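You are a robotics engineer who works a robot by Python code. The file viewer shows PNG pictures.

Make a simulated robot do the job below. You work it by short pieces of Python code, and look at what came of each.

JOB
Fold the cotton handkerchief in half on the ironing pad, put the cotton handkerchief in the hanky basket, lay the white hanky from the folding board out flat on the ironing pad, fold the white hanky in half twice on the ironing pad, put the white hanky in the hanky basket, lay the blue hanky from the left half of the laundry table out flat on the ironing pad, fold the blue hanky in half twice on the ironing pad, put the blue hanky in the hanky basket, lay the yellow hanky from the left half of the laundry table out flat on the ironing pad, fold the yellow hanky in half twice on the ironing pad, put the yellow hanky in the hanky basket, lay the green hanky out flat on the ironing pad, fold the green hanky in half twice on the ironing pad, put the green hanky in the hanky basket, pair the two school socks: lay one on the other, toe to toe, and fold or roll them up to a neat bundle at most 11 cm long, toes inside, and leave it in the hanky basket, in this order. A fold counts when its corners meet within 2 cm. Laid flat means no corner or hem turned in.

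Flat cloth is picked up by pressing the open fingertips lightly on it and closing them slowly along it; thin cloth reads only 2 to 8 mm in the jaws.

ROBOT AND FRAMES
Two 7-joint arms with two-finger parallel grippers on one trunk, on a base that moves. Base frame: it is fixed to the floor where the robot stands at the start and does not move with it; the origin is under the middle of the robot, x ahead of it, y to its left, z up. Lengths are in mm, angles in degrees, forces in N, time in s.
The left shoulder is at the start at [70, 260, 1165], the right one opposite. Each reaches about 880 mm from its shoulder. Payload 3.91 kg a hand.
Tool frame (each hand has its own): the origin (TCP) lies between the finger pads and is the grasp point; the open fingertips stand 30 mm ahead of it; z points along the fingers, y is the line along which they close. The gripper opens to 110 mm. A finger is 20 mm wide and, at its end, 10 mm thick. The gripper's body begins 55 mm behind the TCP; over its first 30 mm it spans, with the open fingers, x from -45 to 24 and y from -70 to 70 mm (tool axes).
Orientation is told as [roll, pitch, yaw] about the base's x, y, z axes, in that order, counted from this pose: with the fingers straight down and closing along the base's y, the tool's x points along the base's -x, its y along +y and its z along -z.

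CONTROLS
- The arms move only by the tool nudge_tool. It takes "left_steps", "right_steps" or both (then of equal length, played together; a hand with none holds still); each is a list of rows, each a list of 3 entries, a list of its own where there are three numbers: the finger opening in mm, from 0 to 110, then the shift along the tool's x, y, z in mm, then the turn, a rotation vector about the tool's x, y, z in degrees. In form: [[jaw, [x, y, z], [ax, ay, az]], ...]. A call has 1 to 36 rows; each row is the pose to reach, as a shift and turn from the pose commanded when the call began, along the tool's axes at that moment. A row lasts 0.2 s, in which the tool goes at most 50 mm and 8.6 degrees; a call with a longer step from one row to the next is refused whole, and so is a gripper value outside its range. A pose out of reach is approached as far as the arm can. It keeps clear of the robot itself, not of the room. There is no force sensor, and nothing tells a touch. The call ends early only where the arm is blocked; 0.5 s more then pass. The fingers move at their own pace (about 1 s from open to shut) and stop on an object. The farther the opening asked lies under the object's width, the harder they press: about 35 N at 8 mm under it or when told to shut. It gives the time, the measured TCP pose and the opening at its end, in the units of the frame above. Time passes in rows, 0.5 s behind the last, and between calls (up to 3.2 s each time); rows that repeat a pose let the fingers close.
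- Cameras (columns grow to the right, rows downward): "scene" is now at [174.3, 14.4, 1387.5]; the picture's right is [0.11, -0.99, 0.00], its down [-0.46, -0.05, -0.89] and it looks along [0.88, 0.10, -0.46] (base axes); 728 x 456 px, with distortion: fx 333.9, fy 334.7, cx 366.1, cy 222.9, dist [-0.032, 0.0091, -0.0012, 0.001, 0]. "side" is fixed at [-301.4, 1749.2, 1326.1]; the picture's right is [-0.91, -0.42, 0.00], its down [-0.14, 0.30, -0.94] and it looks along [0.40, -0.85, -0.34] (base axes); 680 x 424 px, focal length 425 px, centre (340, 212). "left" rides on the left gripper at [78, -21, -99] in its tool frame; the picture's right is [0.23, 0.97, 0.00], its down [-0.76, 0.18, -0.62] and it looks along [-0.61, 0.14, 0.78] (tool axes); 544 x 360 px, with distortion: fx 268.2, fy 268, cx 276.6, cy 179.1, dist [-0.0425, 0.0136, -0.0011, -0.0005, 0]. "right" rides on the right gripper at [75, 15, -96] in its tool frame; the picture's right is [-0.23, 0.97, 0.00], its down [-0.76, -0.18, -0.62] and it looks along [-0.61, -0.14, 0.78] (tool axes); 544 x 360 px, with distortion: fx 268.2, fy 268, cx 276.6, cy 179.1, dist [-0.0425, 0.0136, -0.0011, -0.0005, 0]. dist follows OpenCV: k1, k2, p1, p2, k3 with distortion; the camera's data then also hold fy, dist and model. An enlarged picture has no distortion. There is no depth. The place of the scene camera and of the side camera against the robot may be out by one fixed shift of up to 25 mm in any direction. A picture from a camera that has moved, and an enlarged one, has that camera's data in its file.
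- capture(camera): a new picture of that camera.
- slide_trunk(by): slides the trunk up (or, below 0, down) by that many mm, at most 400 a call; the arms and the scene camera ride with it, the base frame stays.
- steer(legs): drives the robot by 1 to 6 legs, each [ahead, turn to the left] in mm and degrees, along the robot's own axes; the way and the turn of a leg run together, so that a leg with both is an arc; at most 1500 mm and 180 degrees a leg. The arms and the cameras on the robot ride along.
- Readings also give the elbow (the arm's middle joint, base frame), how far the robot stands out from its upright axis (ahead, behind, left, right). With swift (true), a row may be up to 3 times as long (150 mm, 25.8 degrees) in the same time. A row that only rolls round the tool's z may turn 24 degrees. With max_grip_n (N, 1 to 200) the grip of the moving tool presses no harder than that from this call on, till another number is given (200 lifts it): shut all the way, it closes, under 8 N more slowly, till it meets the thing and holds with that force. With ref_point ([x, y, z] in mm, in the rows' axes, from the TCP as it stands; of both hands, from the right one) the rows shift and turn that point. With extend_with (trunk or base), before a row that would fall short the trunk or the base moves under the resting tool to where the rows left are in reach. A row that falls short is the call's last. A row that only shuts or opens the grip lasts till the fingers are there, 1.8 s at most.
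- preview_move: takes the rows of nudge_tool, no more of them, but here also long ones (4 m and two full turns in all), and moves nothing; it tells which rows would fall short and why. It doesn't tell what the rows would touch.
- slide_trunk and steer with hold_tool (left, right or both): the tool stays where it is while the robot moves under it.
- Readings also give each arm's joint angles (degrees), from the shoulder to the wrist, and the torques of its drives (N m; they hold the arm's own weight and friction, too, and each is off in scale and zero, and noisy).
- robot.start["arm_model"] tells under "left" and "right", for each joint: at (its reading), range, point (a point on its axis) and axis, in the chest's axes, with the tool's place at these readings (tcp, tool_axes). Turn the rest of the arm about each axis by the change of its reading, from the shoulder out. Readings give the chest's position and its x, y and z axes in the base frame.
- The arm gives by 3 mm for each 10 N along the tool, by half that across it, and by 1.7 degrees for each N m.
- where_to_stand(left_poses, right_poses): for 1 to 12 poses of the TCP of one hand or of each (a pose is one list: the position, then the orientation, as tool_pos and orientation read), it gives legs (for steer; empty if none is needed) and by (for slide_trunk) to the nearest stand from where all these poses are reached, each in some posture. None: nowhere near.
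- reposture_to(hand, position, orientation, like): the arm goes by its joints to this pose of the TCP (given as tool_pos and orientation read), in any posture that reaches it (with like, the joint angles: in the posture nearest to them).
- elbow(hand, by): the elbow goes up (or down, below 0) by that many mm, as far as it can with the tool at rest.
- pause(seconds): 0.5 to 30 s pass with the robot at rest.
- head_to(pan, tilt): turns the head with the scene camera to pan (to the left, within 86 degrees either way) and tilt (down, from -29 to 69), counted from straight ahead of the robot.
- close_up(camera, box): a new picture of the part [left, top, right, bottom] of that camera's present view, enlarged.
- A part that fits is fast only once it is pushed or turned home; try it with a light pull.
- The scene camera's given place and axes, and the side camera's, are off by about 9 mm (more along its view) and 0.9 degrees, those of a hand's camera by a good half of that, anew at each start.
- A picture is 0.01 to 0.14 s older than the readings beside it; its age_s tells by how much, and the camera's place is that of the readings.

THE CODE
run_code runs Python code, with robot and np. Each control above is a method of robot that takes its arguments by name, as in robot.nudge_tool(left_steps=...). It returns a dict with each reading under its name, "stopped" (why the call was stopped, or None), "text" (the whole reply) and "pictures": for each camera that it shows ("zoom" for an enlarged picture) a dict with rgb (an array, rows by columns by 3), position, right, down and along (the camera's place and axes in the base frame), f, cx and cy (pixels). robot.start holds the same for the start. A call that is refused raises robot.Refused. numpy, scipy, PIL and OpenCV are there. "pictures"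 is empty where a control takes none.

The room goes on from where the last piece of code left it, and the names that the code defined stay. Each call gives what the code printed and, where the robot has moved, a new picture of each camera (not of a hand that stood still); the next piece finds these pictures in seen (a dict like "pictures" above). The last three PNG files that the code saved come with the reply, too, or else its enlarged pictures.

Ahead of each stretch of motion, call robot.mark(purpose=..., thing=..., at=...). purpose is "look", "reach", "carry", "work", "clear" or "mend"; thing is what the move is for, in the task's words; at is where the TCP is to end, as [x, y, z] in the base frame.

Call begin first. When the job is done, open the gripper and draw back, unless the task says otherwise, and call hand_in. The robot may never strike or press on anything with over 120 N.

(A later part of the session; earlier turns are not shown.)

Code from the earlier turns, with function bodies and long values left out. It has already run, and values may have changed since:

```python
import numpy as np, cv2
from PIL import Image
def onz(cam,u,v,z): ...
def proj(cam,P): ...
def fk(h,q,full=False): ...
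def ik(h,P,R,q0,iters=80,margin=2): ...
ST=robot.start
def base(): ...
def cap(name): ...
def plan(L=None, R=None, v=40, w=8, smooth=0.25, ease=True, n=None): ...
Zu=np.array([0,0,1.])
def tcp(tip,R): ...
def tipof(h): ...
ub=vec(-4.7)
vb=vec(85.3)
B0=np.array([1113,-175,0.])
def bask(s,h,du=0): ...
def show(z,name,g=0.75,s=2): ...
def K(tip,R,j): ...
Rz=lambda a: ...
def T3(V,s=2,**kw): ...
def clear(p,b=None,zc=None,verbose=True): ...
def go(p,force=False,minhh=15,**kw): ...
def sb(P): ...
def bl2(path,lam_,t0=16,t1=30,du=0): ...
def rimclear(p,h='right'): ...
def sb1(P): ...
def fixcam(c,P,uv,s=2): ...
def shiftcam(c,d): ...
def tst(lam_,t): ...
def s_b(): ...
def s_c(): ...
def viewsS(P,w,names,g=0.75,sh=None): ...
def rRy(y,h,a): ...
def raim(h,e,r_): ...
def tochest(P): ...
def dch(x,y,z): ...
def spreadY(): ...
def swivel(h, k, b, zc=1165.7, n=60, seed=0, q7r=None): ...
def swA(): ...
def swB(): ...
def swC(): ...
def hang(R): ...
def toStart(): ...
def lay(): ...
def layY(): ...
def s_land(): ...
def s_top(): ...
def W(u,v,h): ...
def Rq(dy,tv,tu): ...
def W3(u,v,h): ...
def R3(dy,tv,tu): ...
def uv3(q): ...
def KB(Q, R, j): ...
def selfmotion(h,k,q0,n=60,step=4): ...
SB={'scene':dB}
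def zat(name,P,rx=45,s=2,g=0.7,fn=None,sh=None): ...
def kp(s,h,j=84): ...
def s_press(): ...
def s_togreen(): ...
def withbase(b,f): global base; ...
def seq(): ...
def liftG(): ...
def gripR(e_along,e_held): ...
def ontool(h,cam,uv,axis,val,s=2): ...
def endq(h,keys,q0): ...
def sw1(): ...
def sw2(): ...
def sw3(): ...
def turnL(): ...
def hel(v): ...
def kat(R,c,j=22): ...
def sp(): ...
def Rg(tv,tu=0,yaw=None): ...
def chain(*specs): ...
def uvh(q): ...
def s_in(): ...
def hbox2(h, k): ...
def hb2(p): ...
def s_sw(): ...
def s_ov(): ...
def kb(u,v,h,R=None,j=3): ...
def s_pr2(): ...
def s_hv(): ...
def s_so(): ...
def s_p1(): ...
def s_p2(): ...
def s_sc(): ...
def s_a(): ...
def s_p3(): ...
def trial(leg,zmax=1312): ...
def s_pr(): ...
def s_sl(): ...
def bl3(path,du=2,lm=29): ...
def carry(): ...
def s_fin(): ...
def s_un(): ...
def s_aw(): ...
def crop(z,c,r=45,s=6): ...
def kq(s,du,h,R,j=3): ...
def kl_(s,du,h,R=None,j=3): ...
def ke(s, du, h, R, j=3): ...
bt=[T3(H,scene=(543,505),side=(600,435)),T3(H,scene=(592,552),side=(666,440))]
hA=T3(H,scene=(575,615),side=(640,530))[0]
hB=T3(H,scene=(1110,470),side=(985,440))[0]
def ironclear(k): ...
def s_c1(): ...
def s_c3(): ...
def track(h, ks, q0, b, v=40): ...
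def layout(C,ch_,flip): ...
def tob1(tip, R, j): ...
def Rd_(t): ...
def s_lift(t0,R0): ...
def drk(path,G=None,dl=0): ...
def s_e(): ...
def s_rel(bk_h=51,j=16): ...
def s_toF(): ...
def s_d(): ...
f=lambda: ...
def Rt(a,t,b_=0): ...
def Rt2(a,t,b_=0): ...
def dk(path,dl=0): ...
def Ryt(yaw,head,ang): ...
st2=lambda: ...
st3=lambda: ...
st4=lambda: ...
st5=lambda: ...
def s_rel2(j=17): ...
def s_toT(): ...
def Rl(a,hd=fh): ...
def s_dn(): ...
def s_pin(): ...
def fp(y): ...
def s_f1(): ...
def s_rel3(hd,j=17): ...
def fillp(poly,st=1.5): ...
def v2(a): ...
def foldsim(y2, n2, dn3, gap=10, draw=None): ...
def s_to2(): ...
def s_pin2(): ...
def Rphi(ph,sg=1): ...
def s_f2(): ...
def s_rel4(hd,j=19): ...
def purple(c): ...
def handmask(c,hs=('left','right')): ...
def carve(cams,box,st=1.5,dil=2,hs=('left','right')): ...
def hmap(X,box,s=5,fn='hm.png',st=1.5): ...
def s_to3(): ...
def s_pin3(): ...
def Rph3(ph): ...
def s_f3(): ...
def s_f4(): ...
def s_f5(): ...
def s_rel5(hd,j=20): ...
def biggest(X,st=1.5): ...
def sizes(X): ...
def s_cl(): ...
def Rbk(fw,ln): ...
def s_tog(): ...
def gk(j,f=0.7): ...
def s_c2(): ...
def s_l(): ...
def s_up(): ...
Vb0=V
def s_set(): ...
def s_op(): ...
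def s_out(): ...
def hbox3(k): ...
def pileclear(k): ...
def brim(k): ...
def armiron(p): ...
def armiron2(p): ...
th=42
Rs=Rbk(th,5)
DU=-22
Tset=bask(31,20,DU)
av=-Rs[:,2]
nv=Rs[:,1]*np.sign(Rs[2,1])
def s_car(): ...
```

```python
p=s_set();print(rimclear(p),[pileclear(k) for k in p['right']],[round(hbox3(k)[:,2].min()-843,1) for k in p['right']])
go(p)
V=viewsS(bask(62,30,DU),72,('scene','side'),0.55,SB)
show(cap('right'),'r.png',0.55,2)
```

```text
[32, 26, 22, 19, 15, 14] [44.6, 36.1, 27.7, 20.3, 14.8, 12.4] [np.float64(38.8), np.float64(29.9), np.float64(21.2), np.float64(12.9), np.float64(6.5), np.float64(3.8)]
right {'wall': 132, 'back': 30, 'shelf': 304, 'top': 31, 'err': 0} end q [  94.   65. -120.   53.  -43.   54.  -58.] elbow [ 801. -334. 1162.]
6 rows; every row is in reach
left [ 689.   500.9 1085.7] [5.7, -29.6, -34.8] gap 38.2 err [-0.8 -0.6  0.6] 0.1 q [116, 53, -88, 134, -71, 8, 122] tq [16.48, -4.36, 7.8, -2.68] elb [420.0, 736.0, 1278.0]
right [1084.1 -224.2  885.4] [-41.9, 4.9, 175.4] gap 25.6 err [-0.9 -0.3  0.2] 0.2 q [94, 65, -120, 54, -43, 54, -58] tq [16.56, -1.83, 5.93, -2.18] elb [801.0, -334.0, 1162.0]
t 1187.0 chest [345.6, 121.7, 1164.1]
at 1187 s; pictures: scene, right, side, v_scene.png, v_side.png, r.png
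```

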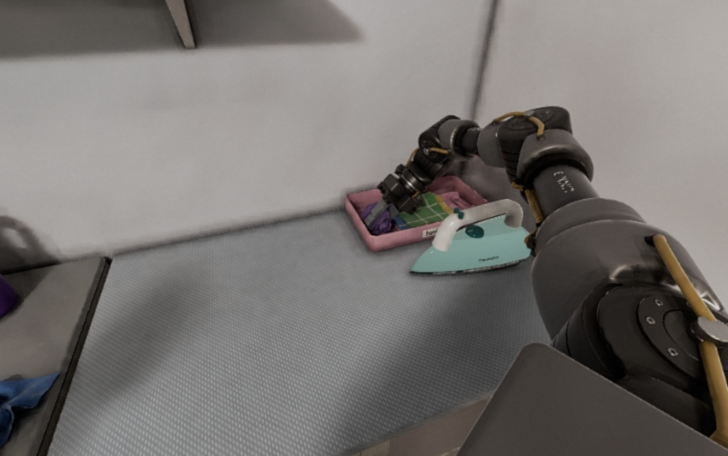

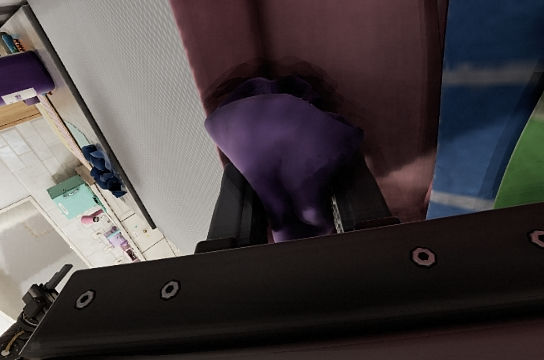

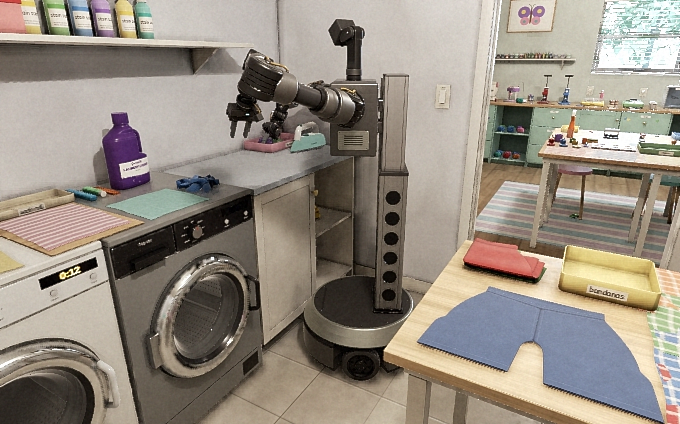

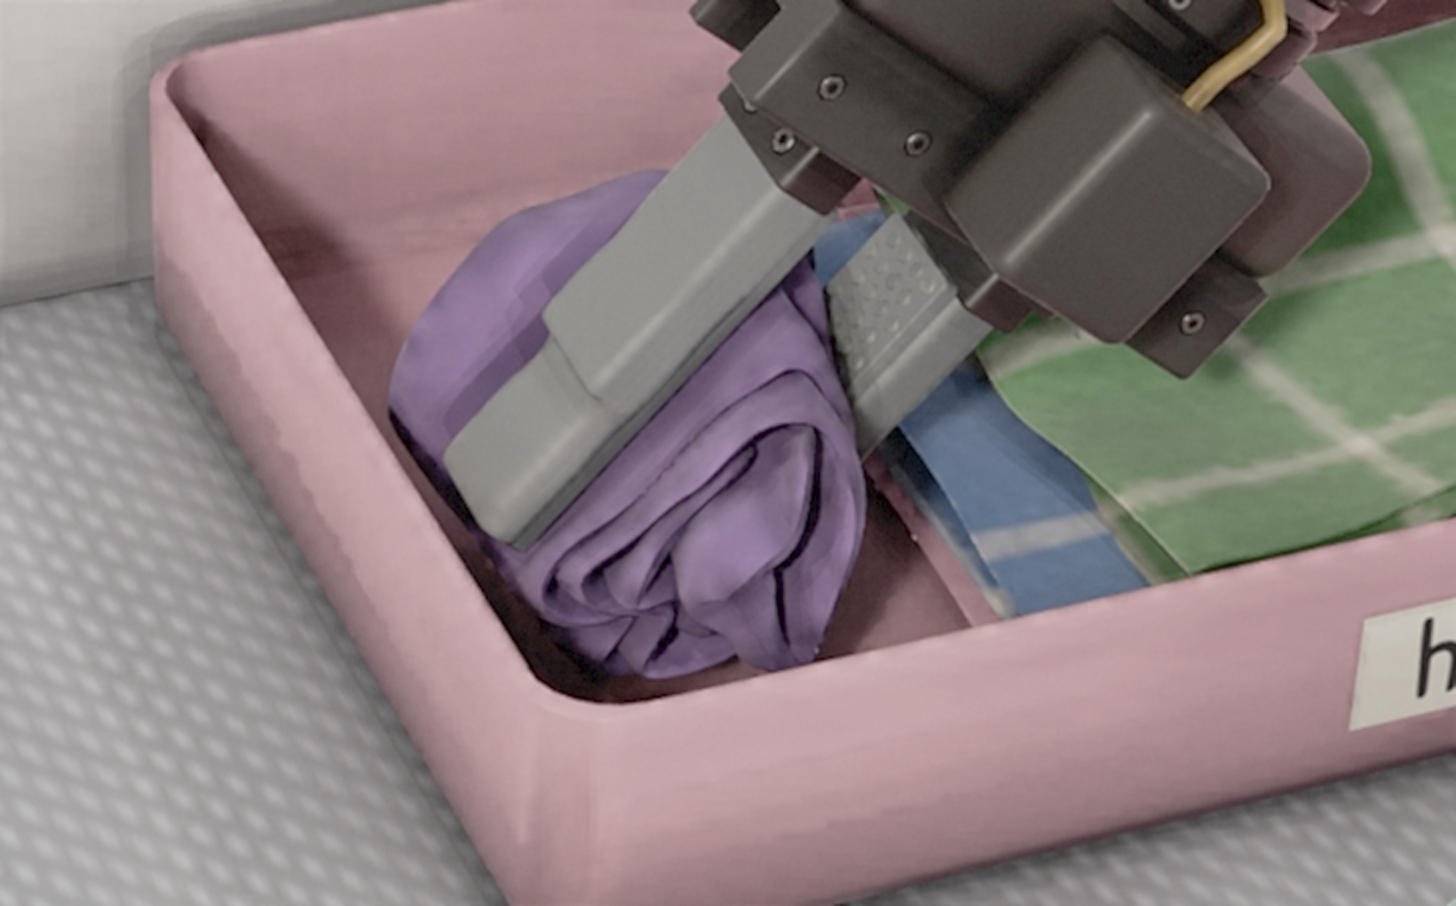

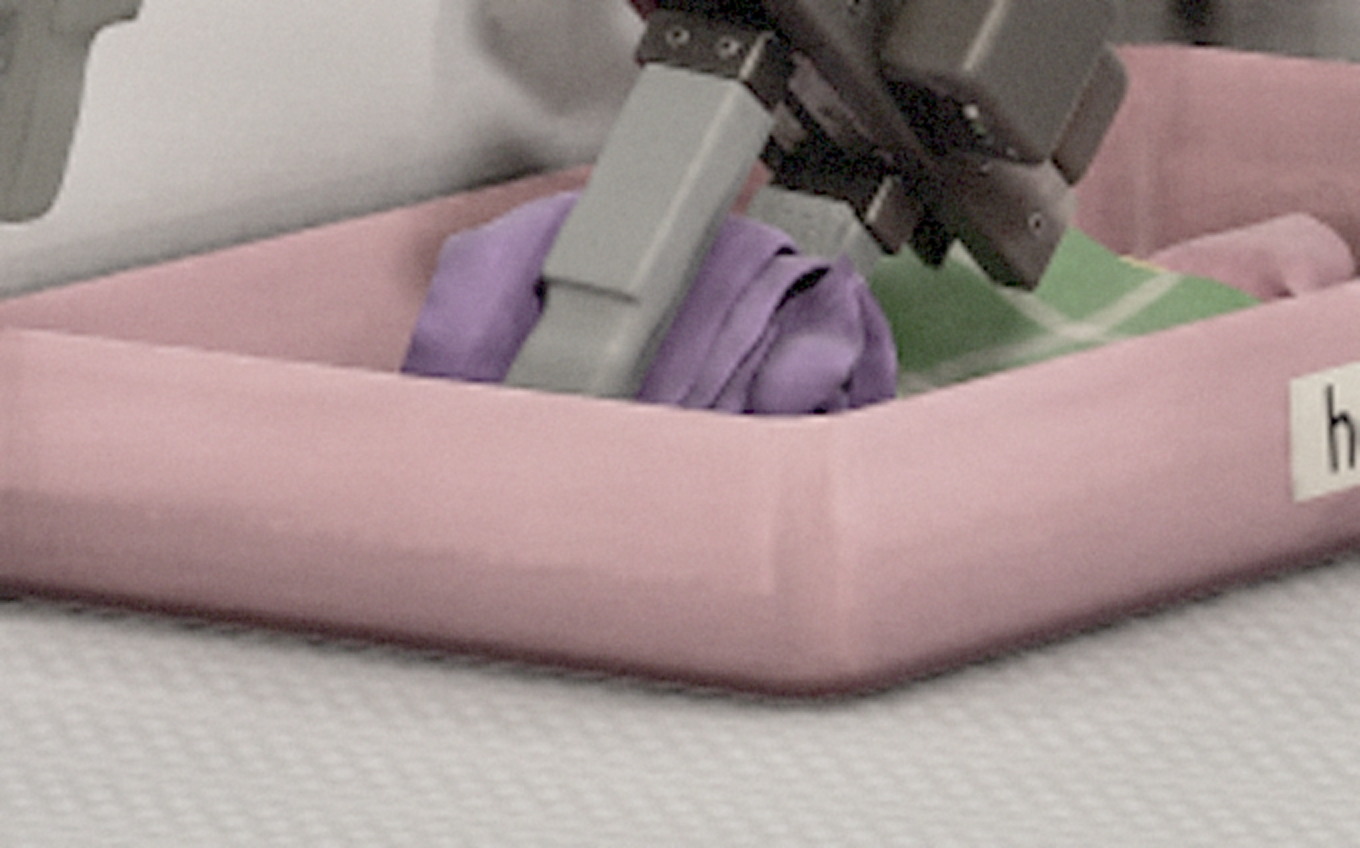

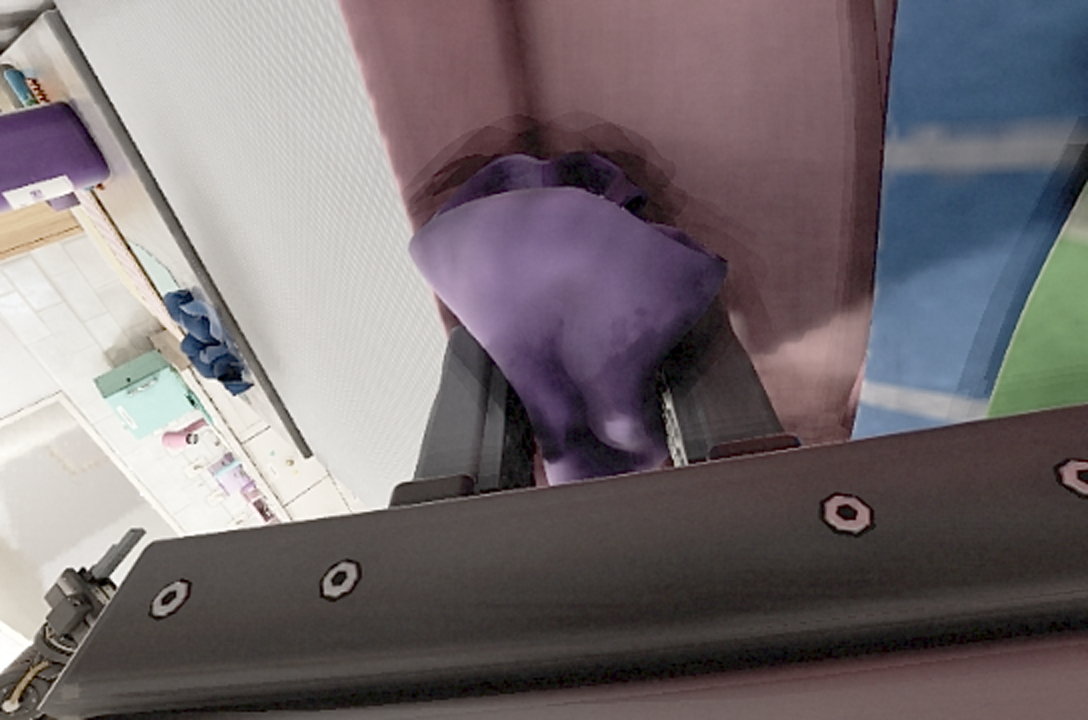

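```python
def s_op():
    return {'right':[K(Tset-vb*13*f+nv*(je-26)/2,Rs,j) for f,je,j in[(0.15,33,30),(0.35,39,36),(0.6,45,42),(0.85,51,48),(1,54,54),(1,54,54)]]}
def s_out():
    T=tipof('right');return plan(R=[K(T+av*22,Rs,54),K(T+av*42+Zu*3,Rs,54)],v=10)
p=chain(s_op,s_out);print(rimclear(p),[pileclear(k) for k in p['right']],[float(round(hbox3(k)[:,2].min()-843,1)) for k in p['right']])
robot.mark(purpose='clear',thing='rolled-up school socks',at=[float(x) for x in p['right'][-1][0].round(0)])
go(s_op())
V=viewsS(bask(62,30,DU),72,('scene','side'),0.55,SB)
show(cap('right'),'r.png',0.55,2)
```

```text
[12, 10, 9, 7, 7, 7, 12, 21, 26, 29, 33, 35] [14.9, 16.8, 18.6, 20.3, 17.0, 17.0, 17.1, 17.0, 19.1, 25.6, 30.3, 30.8] [4.8, 4.8, 4.8, 4.8, 3.8, 3.8, 7.7, 14.6, 21.8, 29.3, 35.3, 37.9]
right {'wall': 133, 'back': 30, 'shelf': 314, 'top': 34, 'err': 0} end q [  96.   65. -121.   54.  -45.   54.  -59.] elbow [ 799. -336. 1167.]
6 rows; every row is in reach
left [ 688.9  500.9 1085.7] [5.7, -29.6, -34.8] gap 38.2 err [-0.9 -0.6  0.6] 0.1 q [116, 53, -88, 134, -71, 8, 122] tq [16.69, -4.25, 6.98, -2.56] elb [420.0, 736.0, 1278.0]
right [1083.  -227.1  894.7] [-41.9, 4.9, 175.3] gap 53.8 err [-0.9 -0.6  0.2] 0.1 q [96, 65, -121, 54, -45, 54, -59] tq [16.55, -2.97, 5.68, -2.57] elb [799.0, -336.1, 1168.0]
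t 1188.3 chest [345.5, 121.7, 1164.1]
at 1188 s; pictures: scene, right, side, v_scene.png, v_side.png, r.png
```

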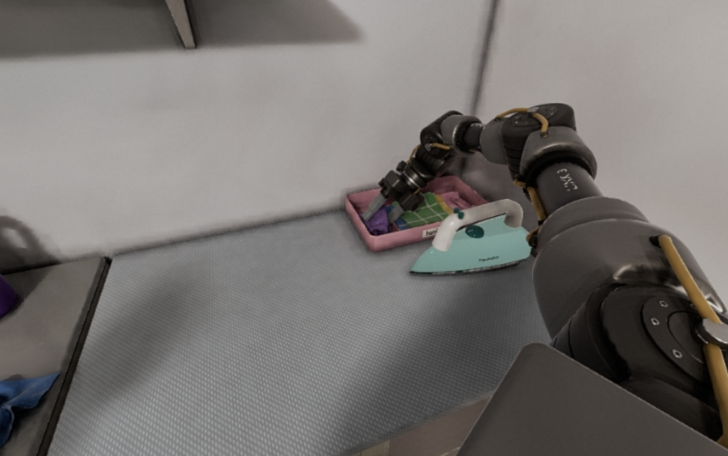

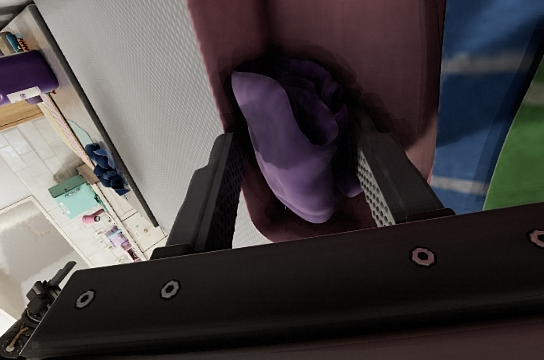

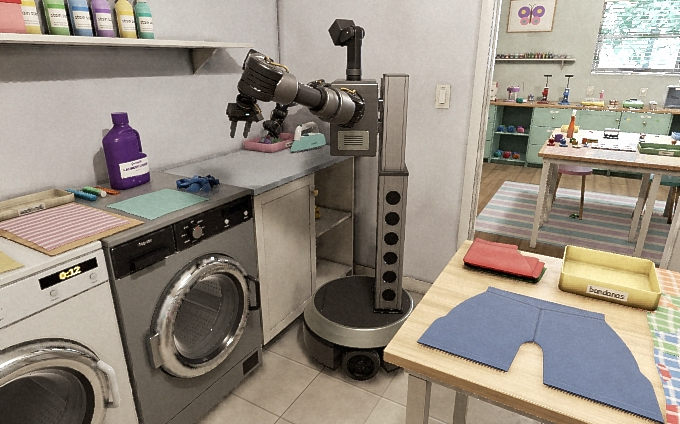

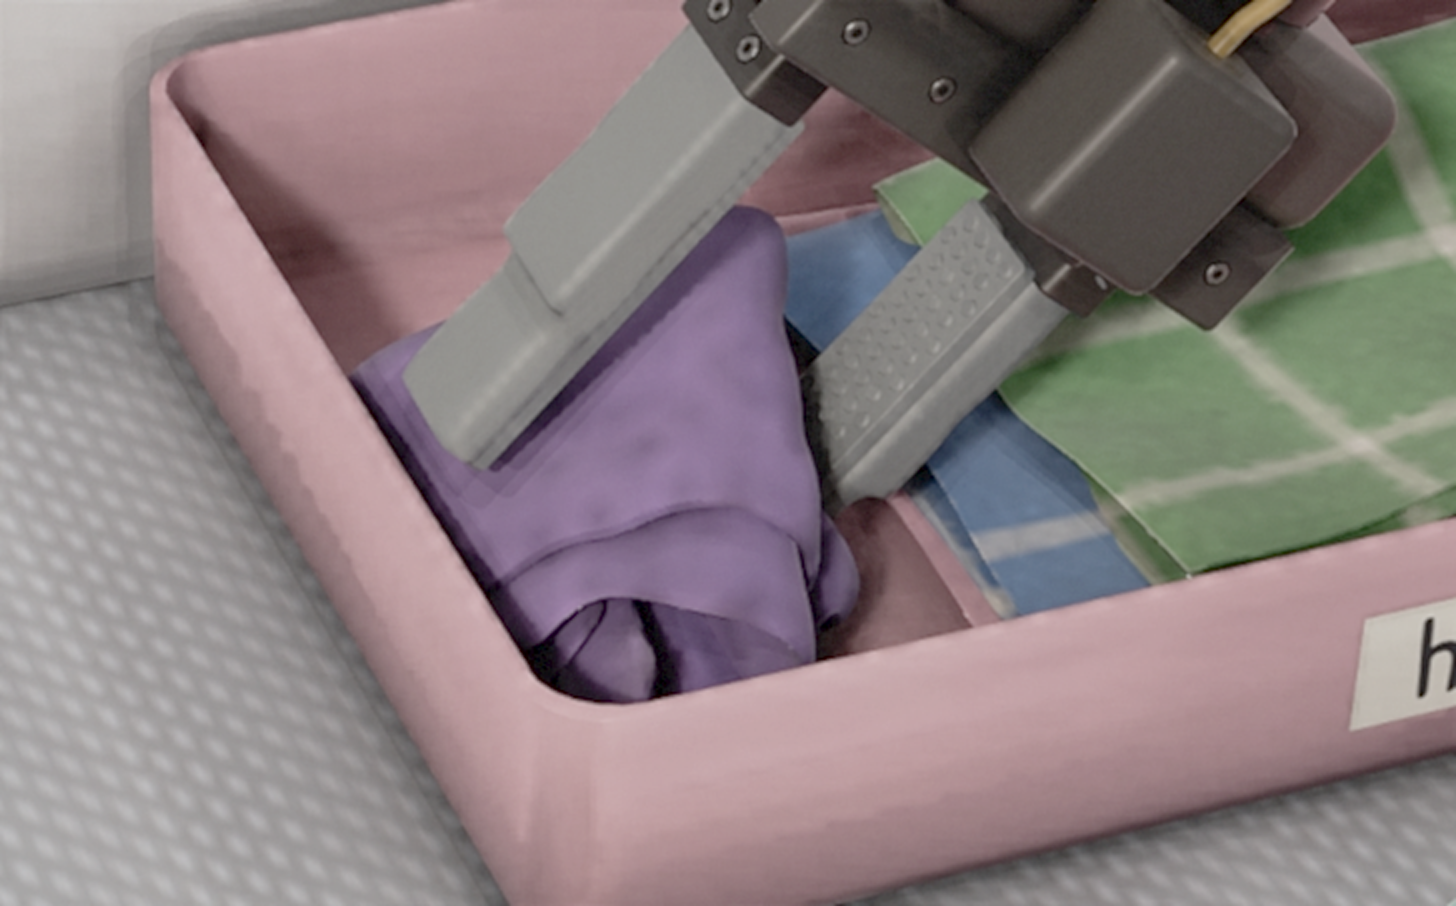

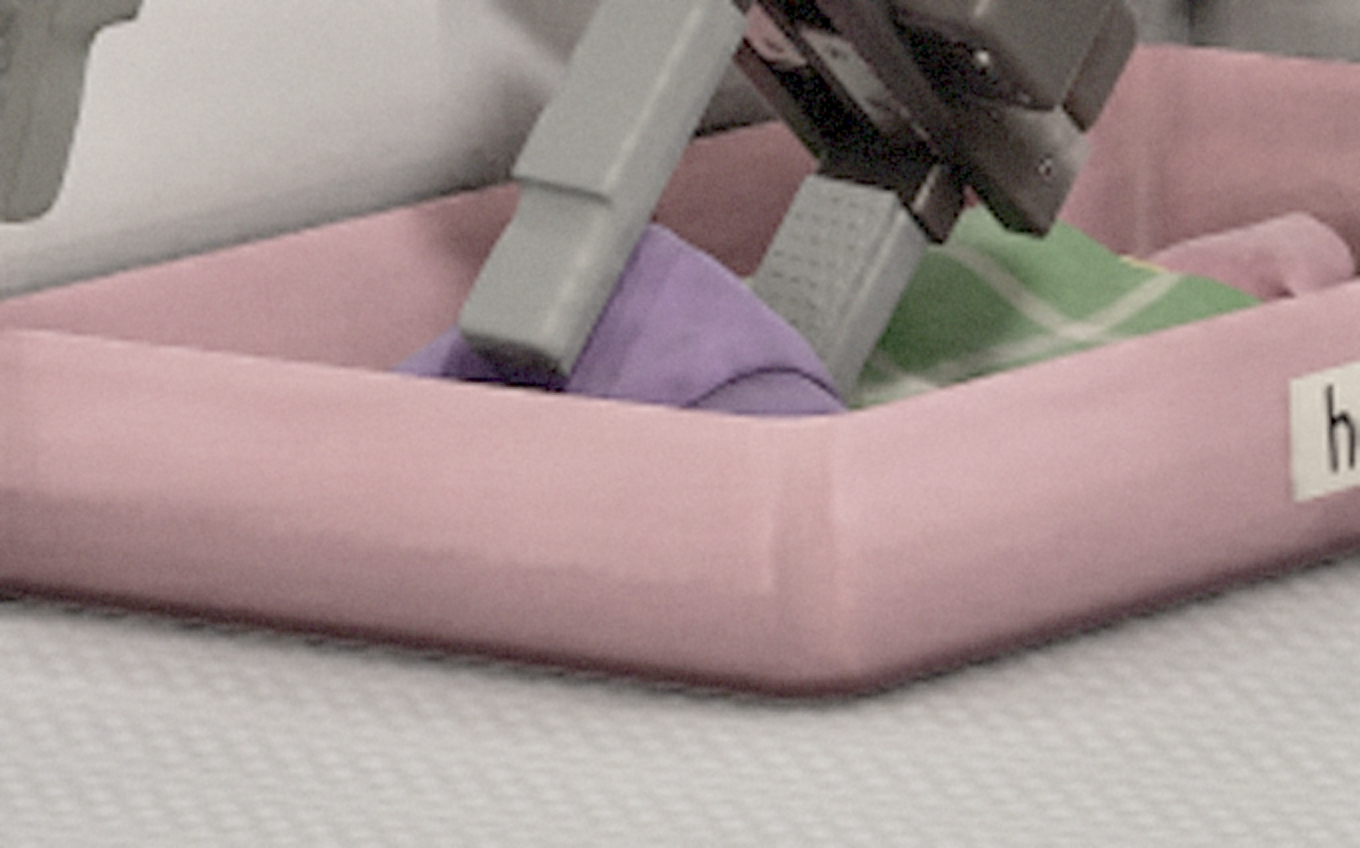

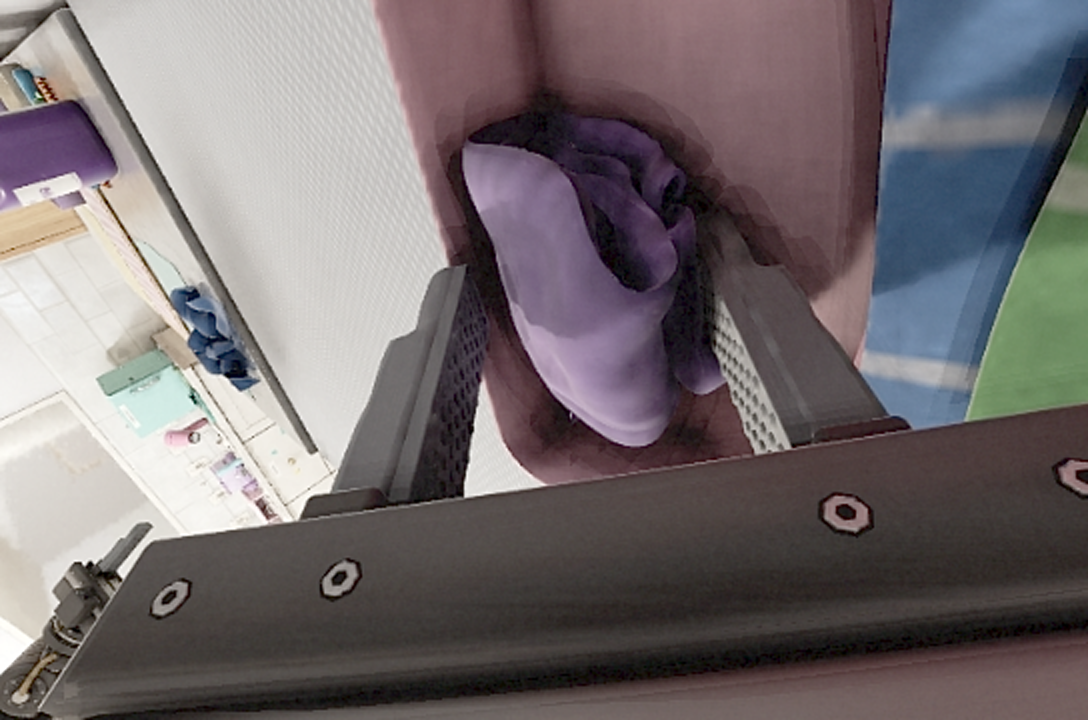

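```python
go(s_out())
V=viewsS(bask(55,25,DU),68,('scene','side','right'),0.55,SB)
```

```text
right {'wall': 127, 'back': 31, 'shelf': 307, 'top': 45, 'err': 0} end q [ 103.   66. -127.   51.  -50.   58.  -64.] elbow [ 795. -340. 1187.]
6 rows; every row is in reach
left [ 689.1  500.9 1085.6] [5.7, -29.6, -34.8] gap 38.2 err [-0.7 -0.6  0.5] 0.1 q [116, 53, -88, 134, -71, 8, 122] tq [16.57, -4.3, 7.49, -2.55] elb [420.0, 736.0, 1278.0]
right [1077.9 -254.8  928.9] [-41.9, 4.9, 175.4] gap 53.8 err [-1.  -0.6  0.3] 0.2 q [104, 66, -127, 51, -51, 58, -64] tq [16.38, -5.5, 5.45, -2.61] elb [794.0, -340.0, 1188.0]
t 1190.1 chest [345.6, 121.8, 1164.1]
at 1190 s; pictures: scene, right, side, v_scene.png, v_side.png, v_right.png
```

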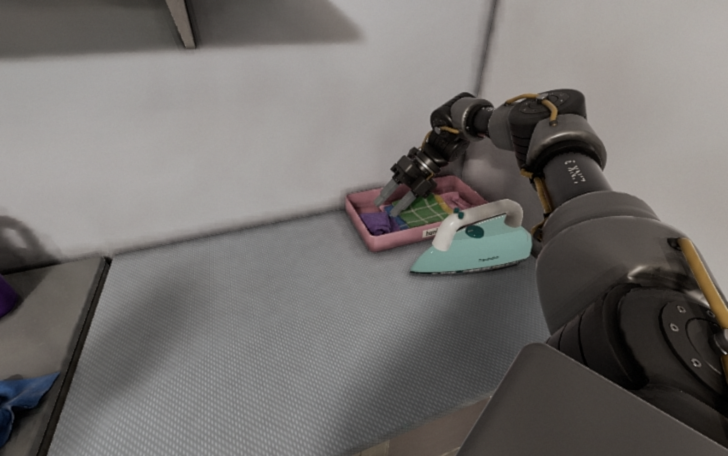

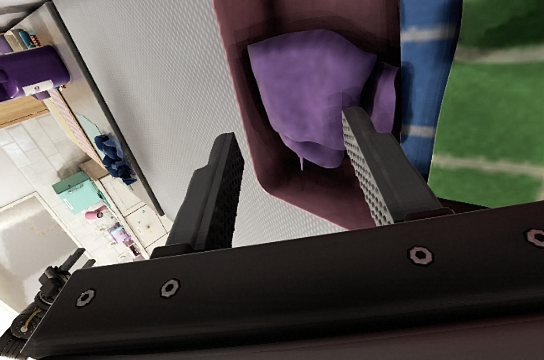

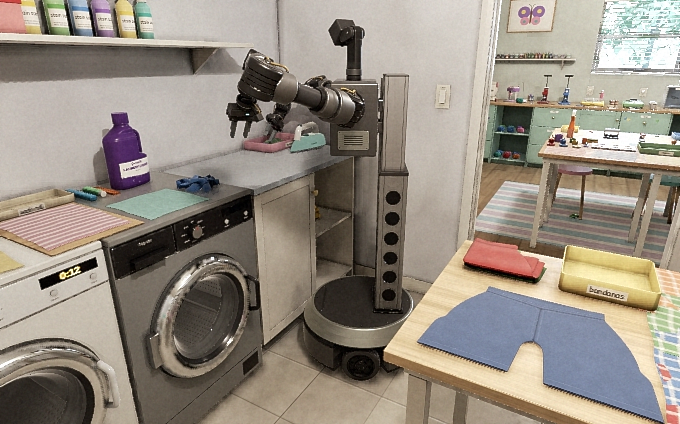

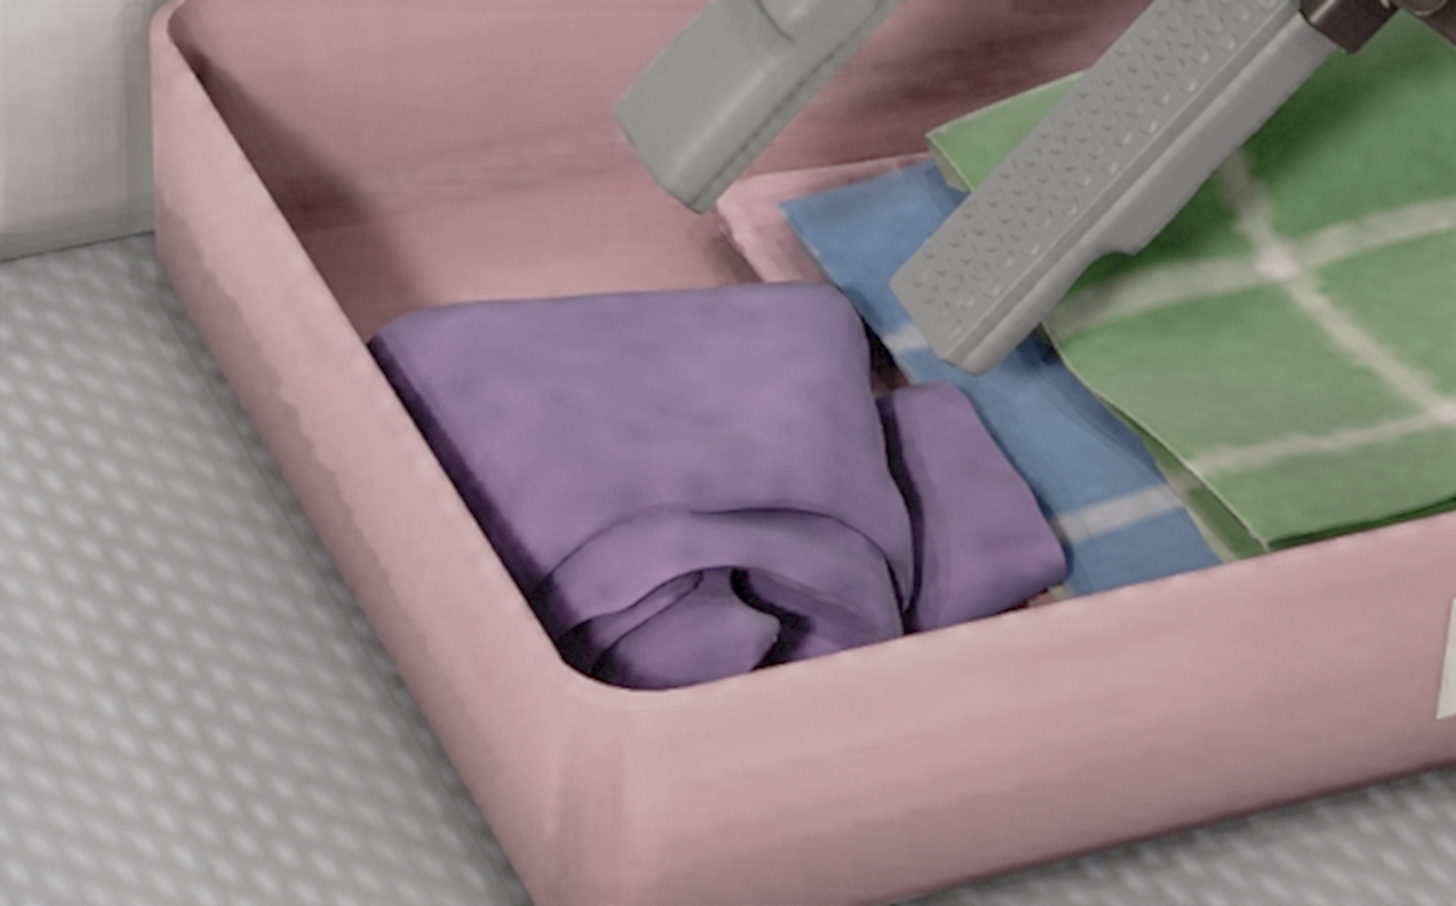

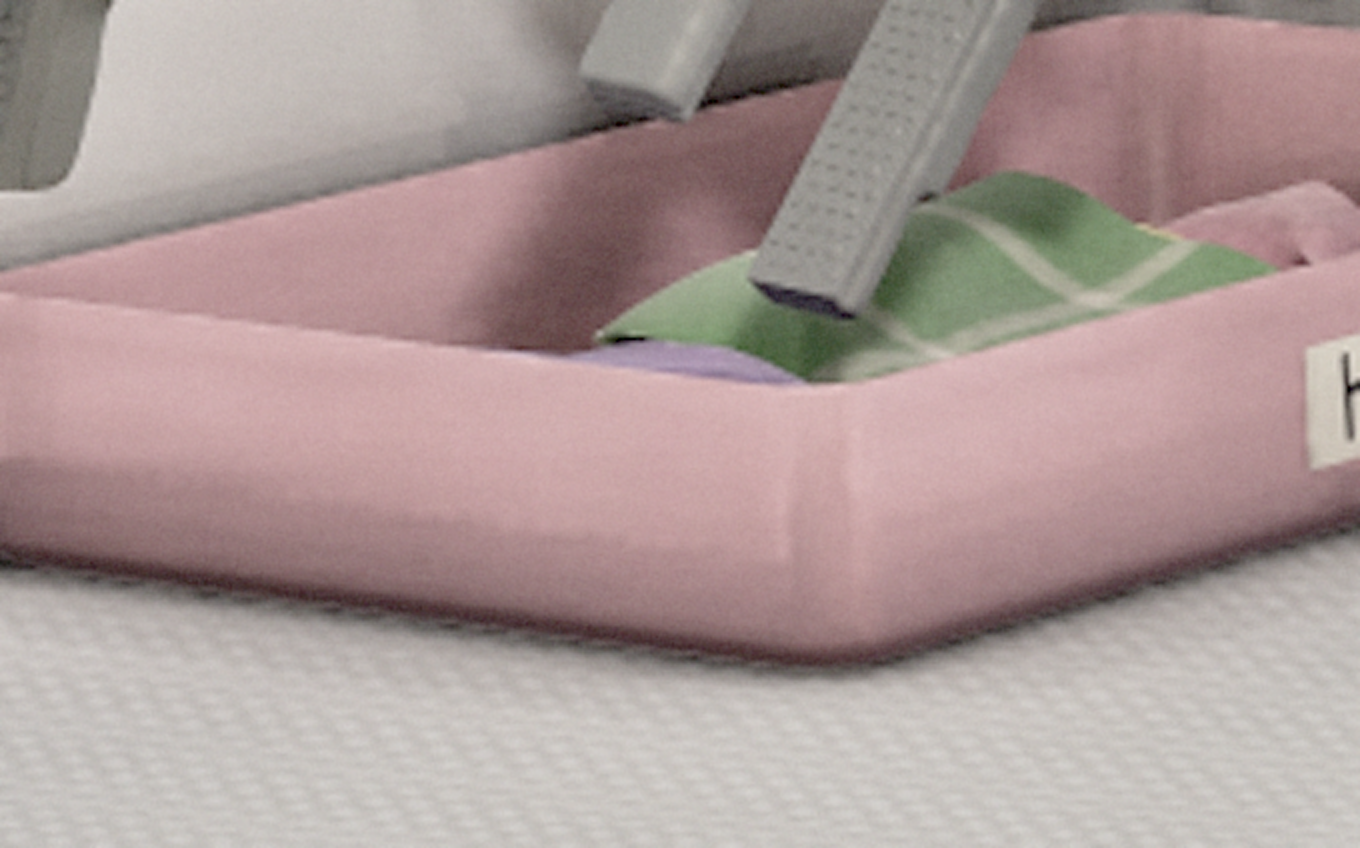

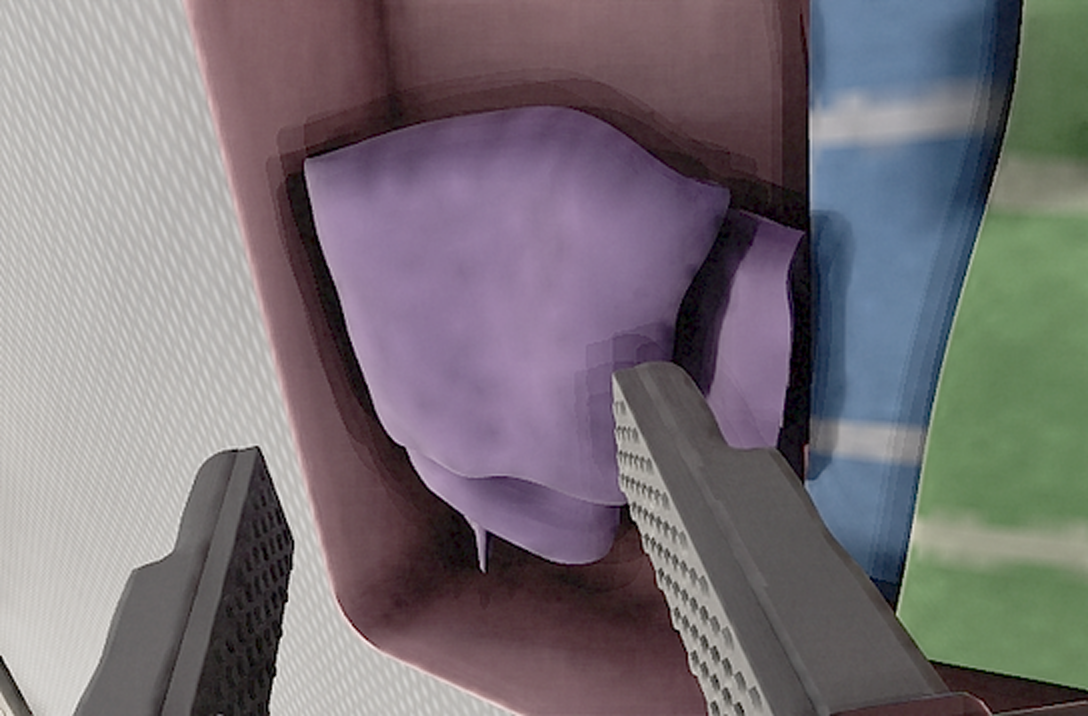

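```python
Q={}
for nm,kw in[('rear far',dict(scene=(378,335),right=(304,162))),('front far',dict(scene=(862,320),right=(728,192))),('cuff far',dict(scene=(962,390),right=(803,234))),('cuff near',dict(scene=(1064,575),right=(806,500)))]:
    q,e=T3(V,**kw);Q[nm]=q;print(nm,sb1(q),e)
for h in(8,14,20): print('cuff near',h,sb1(onz(V['scene'],1064/2,575/2,843+h)),proj(V['right'],onz(V['scene'],1064/2,575/2,843+h)[None])[0]*2)
for h in(5,12,20,28): print('spike',h,sb1(onz(V['right'],484/2,573/2,843+h)),proj(V['scene'],onz(V['right'],484/2,573/2,843+h)[None])[0]*2,'rose',sb1(onz(V['right'],590/2,563/2,843+h)))
z1=zat('right',bask(90,10,-25),38,fn='z1.png',g=0.45)
z2=zat('right',bask(35,15,-65),30,fn='z2.png',g=0.45)
```

```text
rear far [11.8 13.1 35.5] [0.4, 0.4]
front far [89.1  5.2 25.2] [0.8, 0.8]
cuff far [99.3 -4.1 16.6] [2.1, 2.1]
cuff near [ 99.3 -49.1  11.8] [1.4, 1.4]
cuff near 8 [100.5 -44.    8. ] [817.73978835 461.42766465]
cuff near 14 [ 96.6 -51.   14. ] [778.19080908 506.64537274]
cuff near 20 [ 92.7 -58.1  20. ] [740.18734535 550.09603976]
spike 5 [ 15.8 -97.1   5. ] [679.32341986 934.24658804] rose [ 50.  -83.2   5. ]
spike 12 [ 22.1 -90.9  12. ] [705.26599247 858.3510563 ] rose [ 54.7 -77.6  12. ]
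spike 20 [ 29.3 -83.7  20. ] [734.71400216 772.20029604] rose [ 60.1 -71.1  20. ]
spike 28 [ 36.5 -76.6  28. ] [763.95020364 686.66918504] rose [ 65.4 -64.7  28. ]
at 1190 s; pictures: z1.png, z2.png
```

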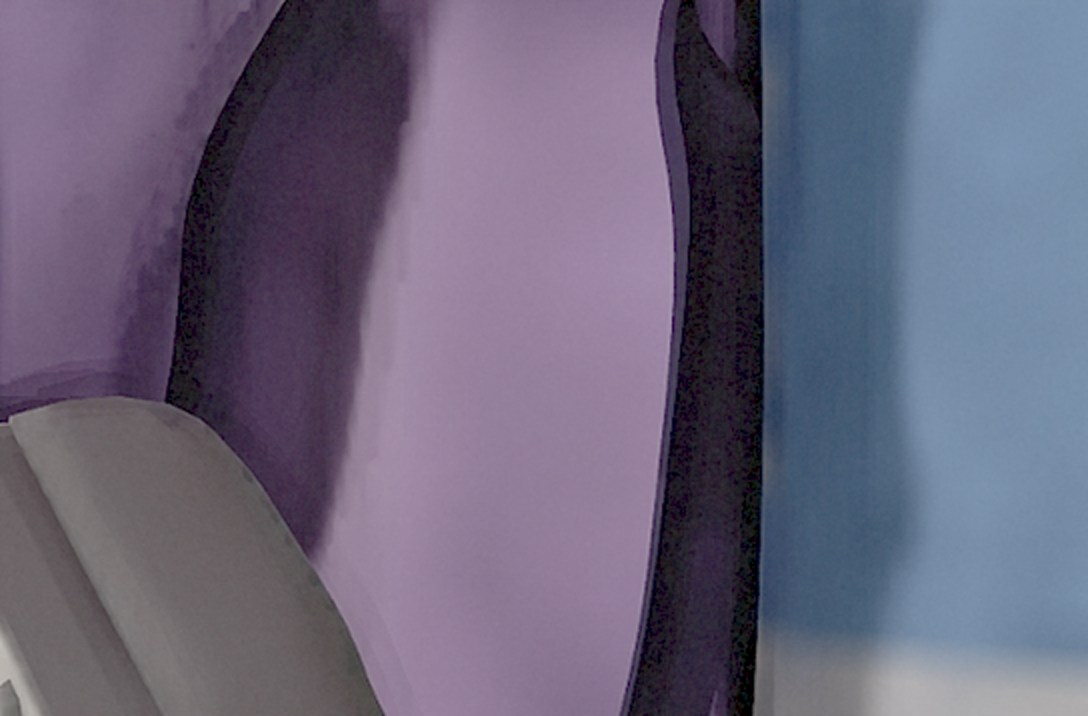

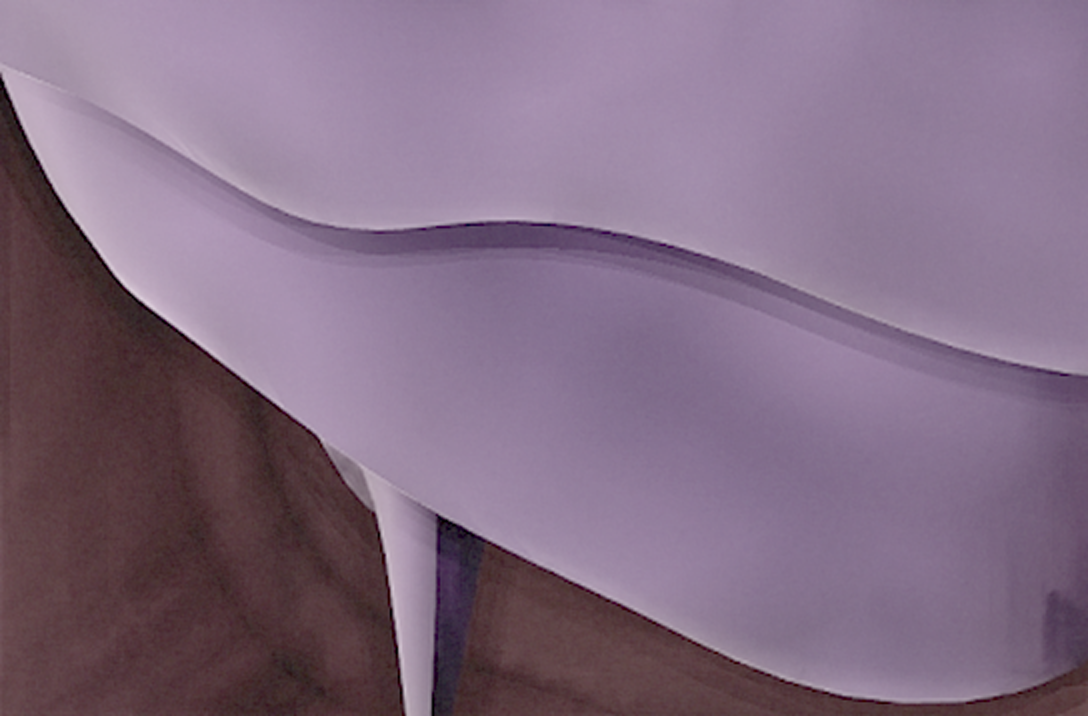

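```python
zs=zat('scene',bask(90,12,-35),32,fn='z1.png',g=0.5,sh=SB)
zr=zat('right',bask(12,22,-10),36,fn='z2.png',g=0.45)
def ob(cam,h,box=(-10,150,-100,60),s=5):
    S,U=np.meshgrid(np.arange(box[0],box[1],1/s),np.arange(box[3],box[2],-1/s));P=B0-vb*S[...,None]+ub*U[...,None]+Zu*(843+h)
    q=proj(cam,P.reshape(-1,3)).astype(np.float32).reshape(*S.shape,2);im=cv2.remap(np.ascontiguousarray(cam['rgb']),q[...,0],q[...,1],cv2.INTER_CUBIC);im=(255*(im/255.)**0.55).astype(np.uint8)
    for a in range(0,box[1],20):
        cv2.putText(im,str(a),(int((a-box[0])*s),12),0,0.4,(255,255,0),1)
        for b in range(-80,box[3],20): cv2.drawMarker(im,(int((a-box[0])*s),int((box[3]-b)*s)),(255,255,0),0,7,1)
    for b in range(-80,box[3],20): cv2.putText(im,str(b),(0,int((box[3]-b)*s)),0,0.4,(255,255,0),1)
    return im
Image.fromarray(np.hstack([ob(Vb0['scene'],12),ob(V['scene'],12)])).save('cmp.png')
```

```text
at 1190 s; pictures: z1.png, z2.png, cmp.png
```

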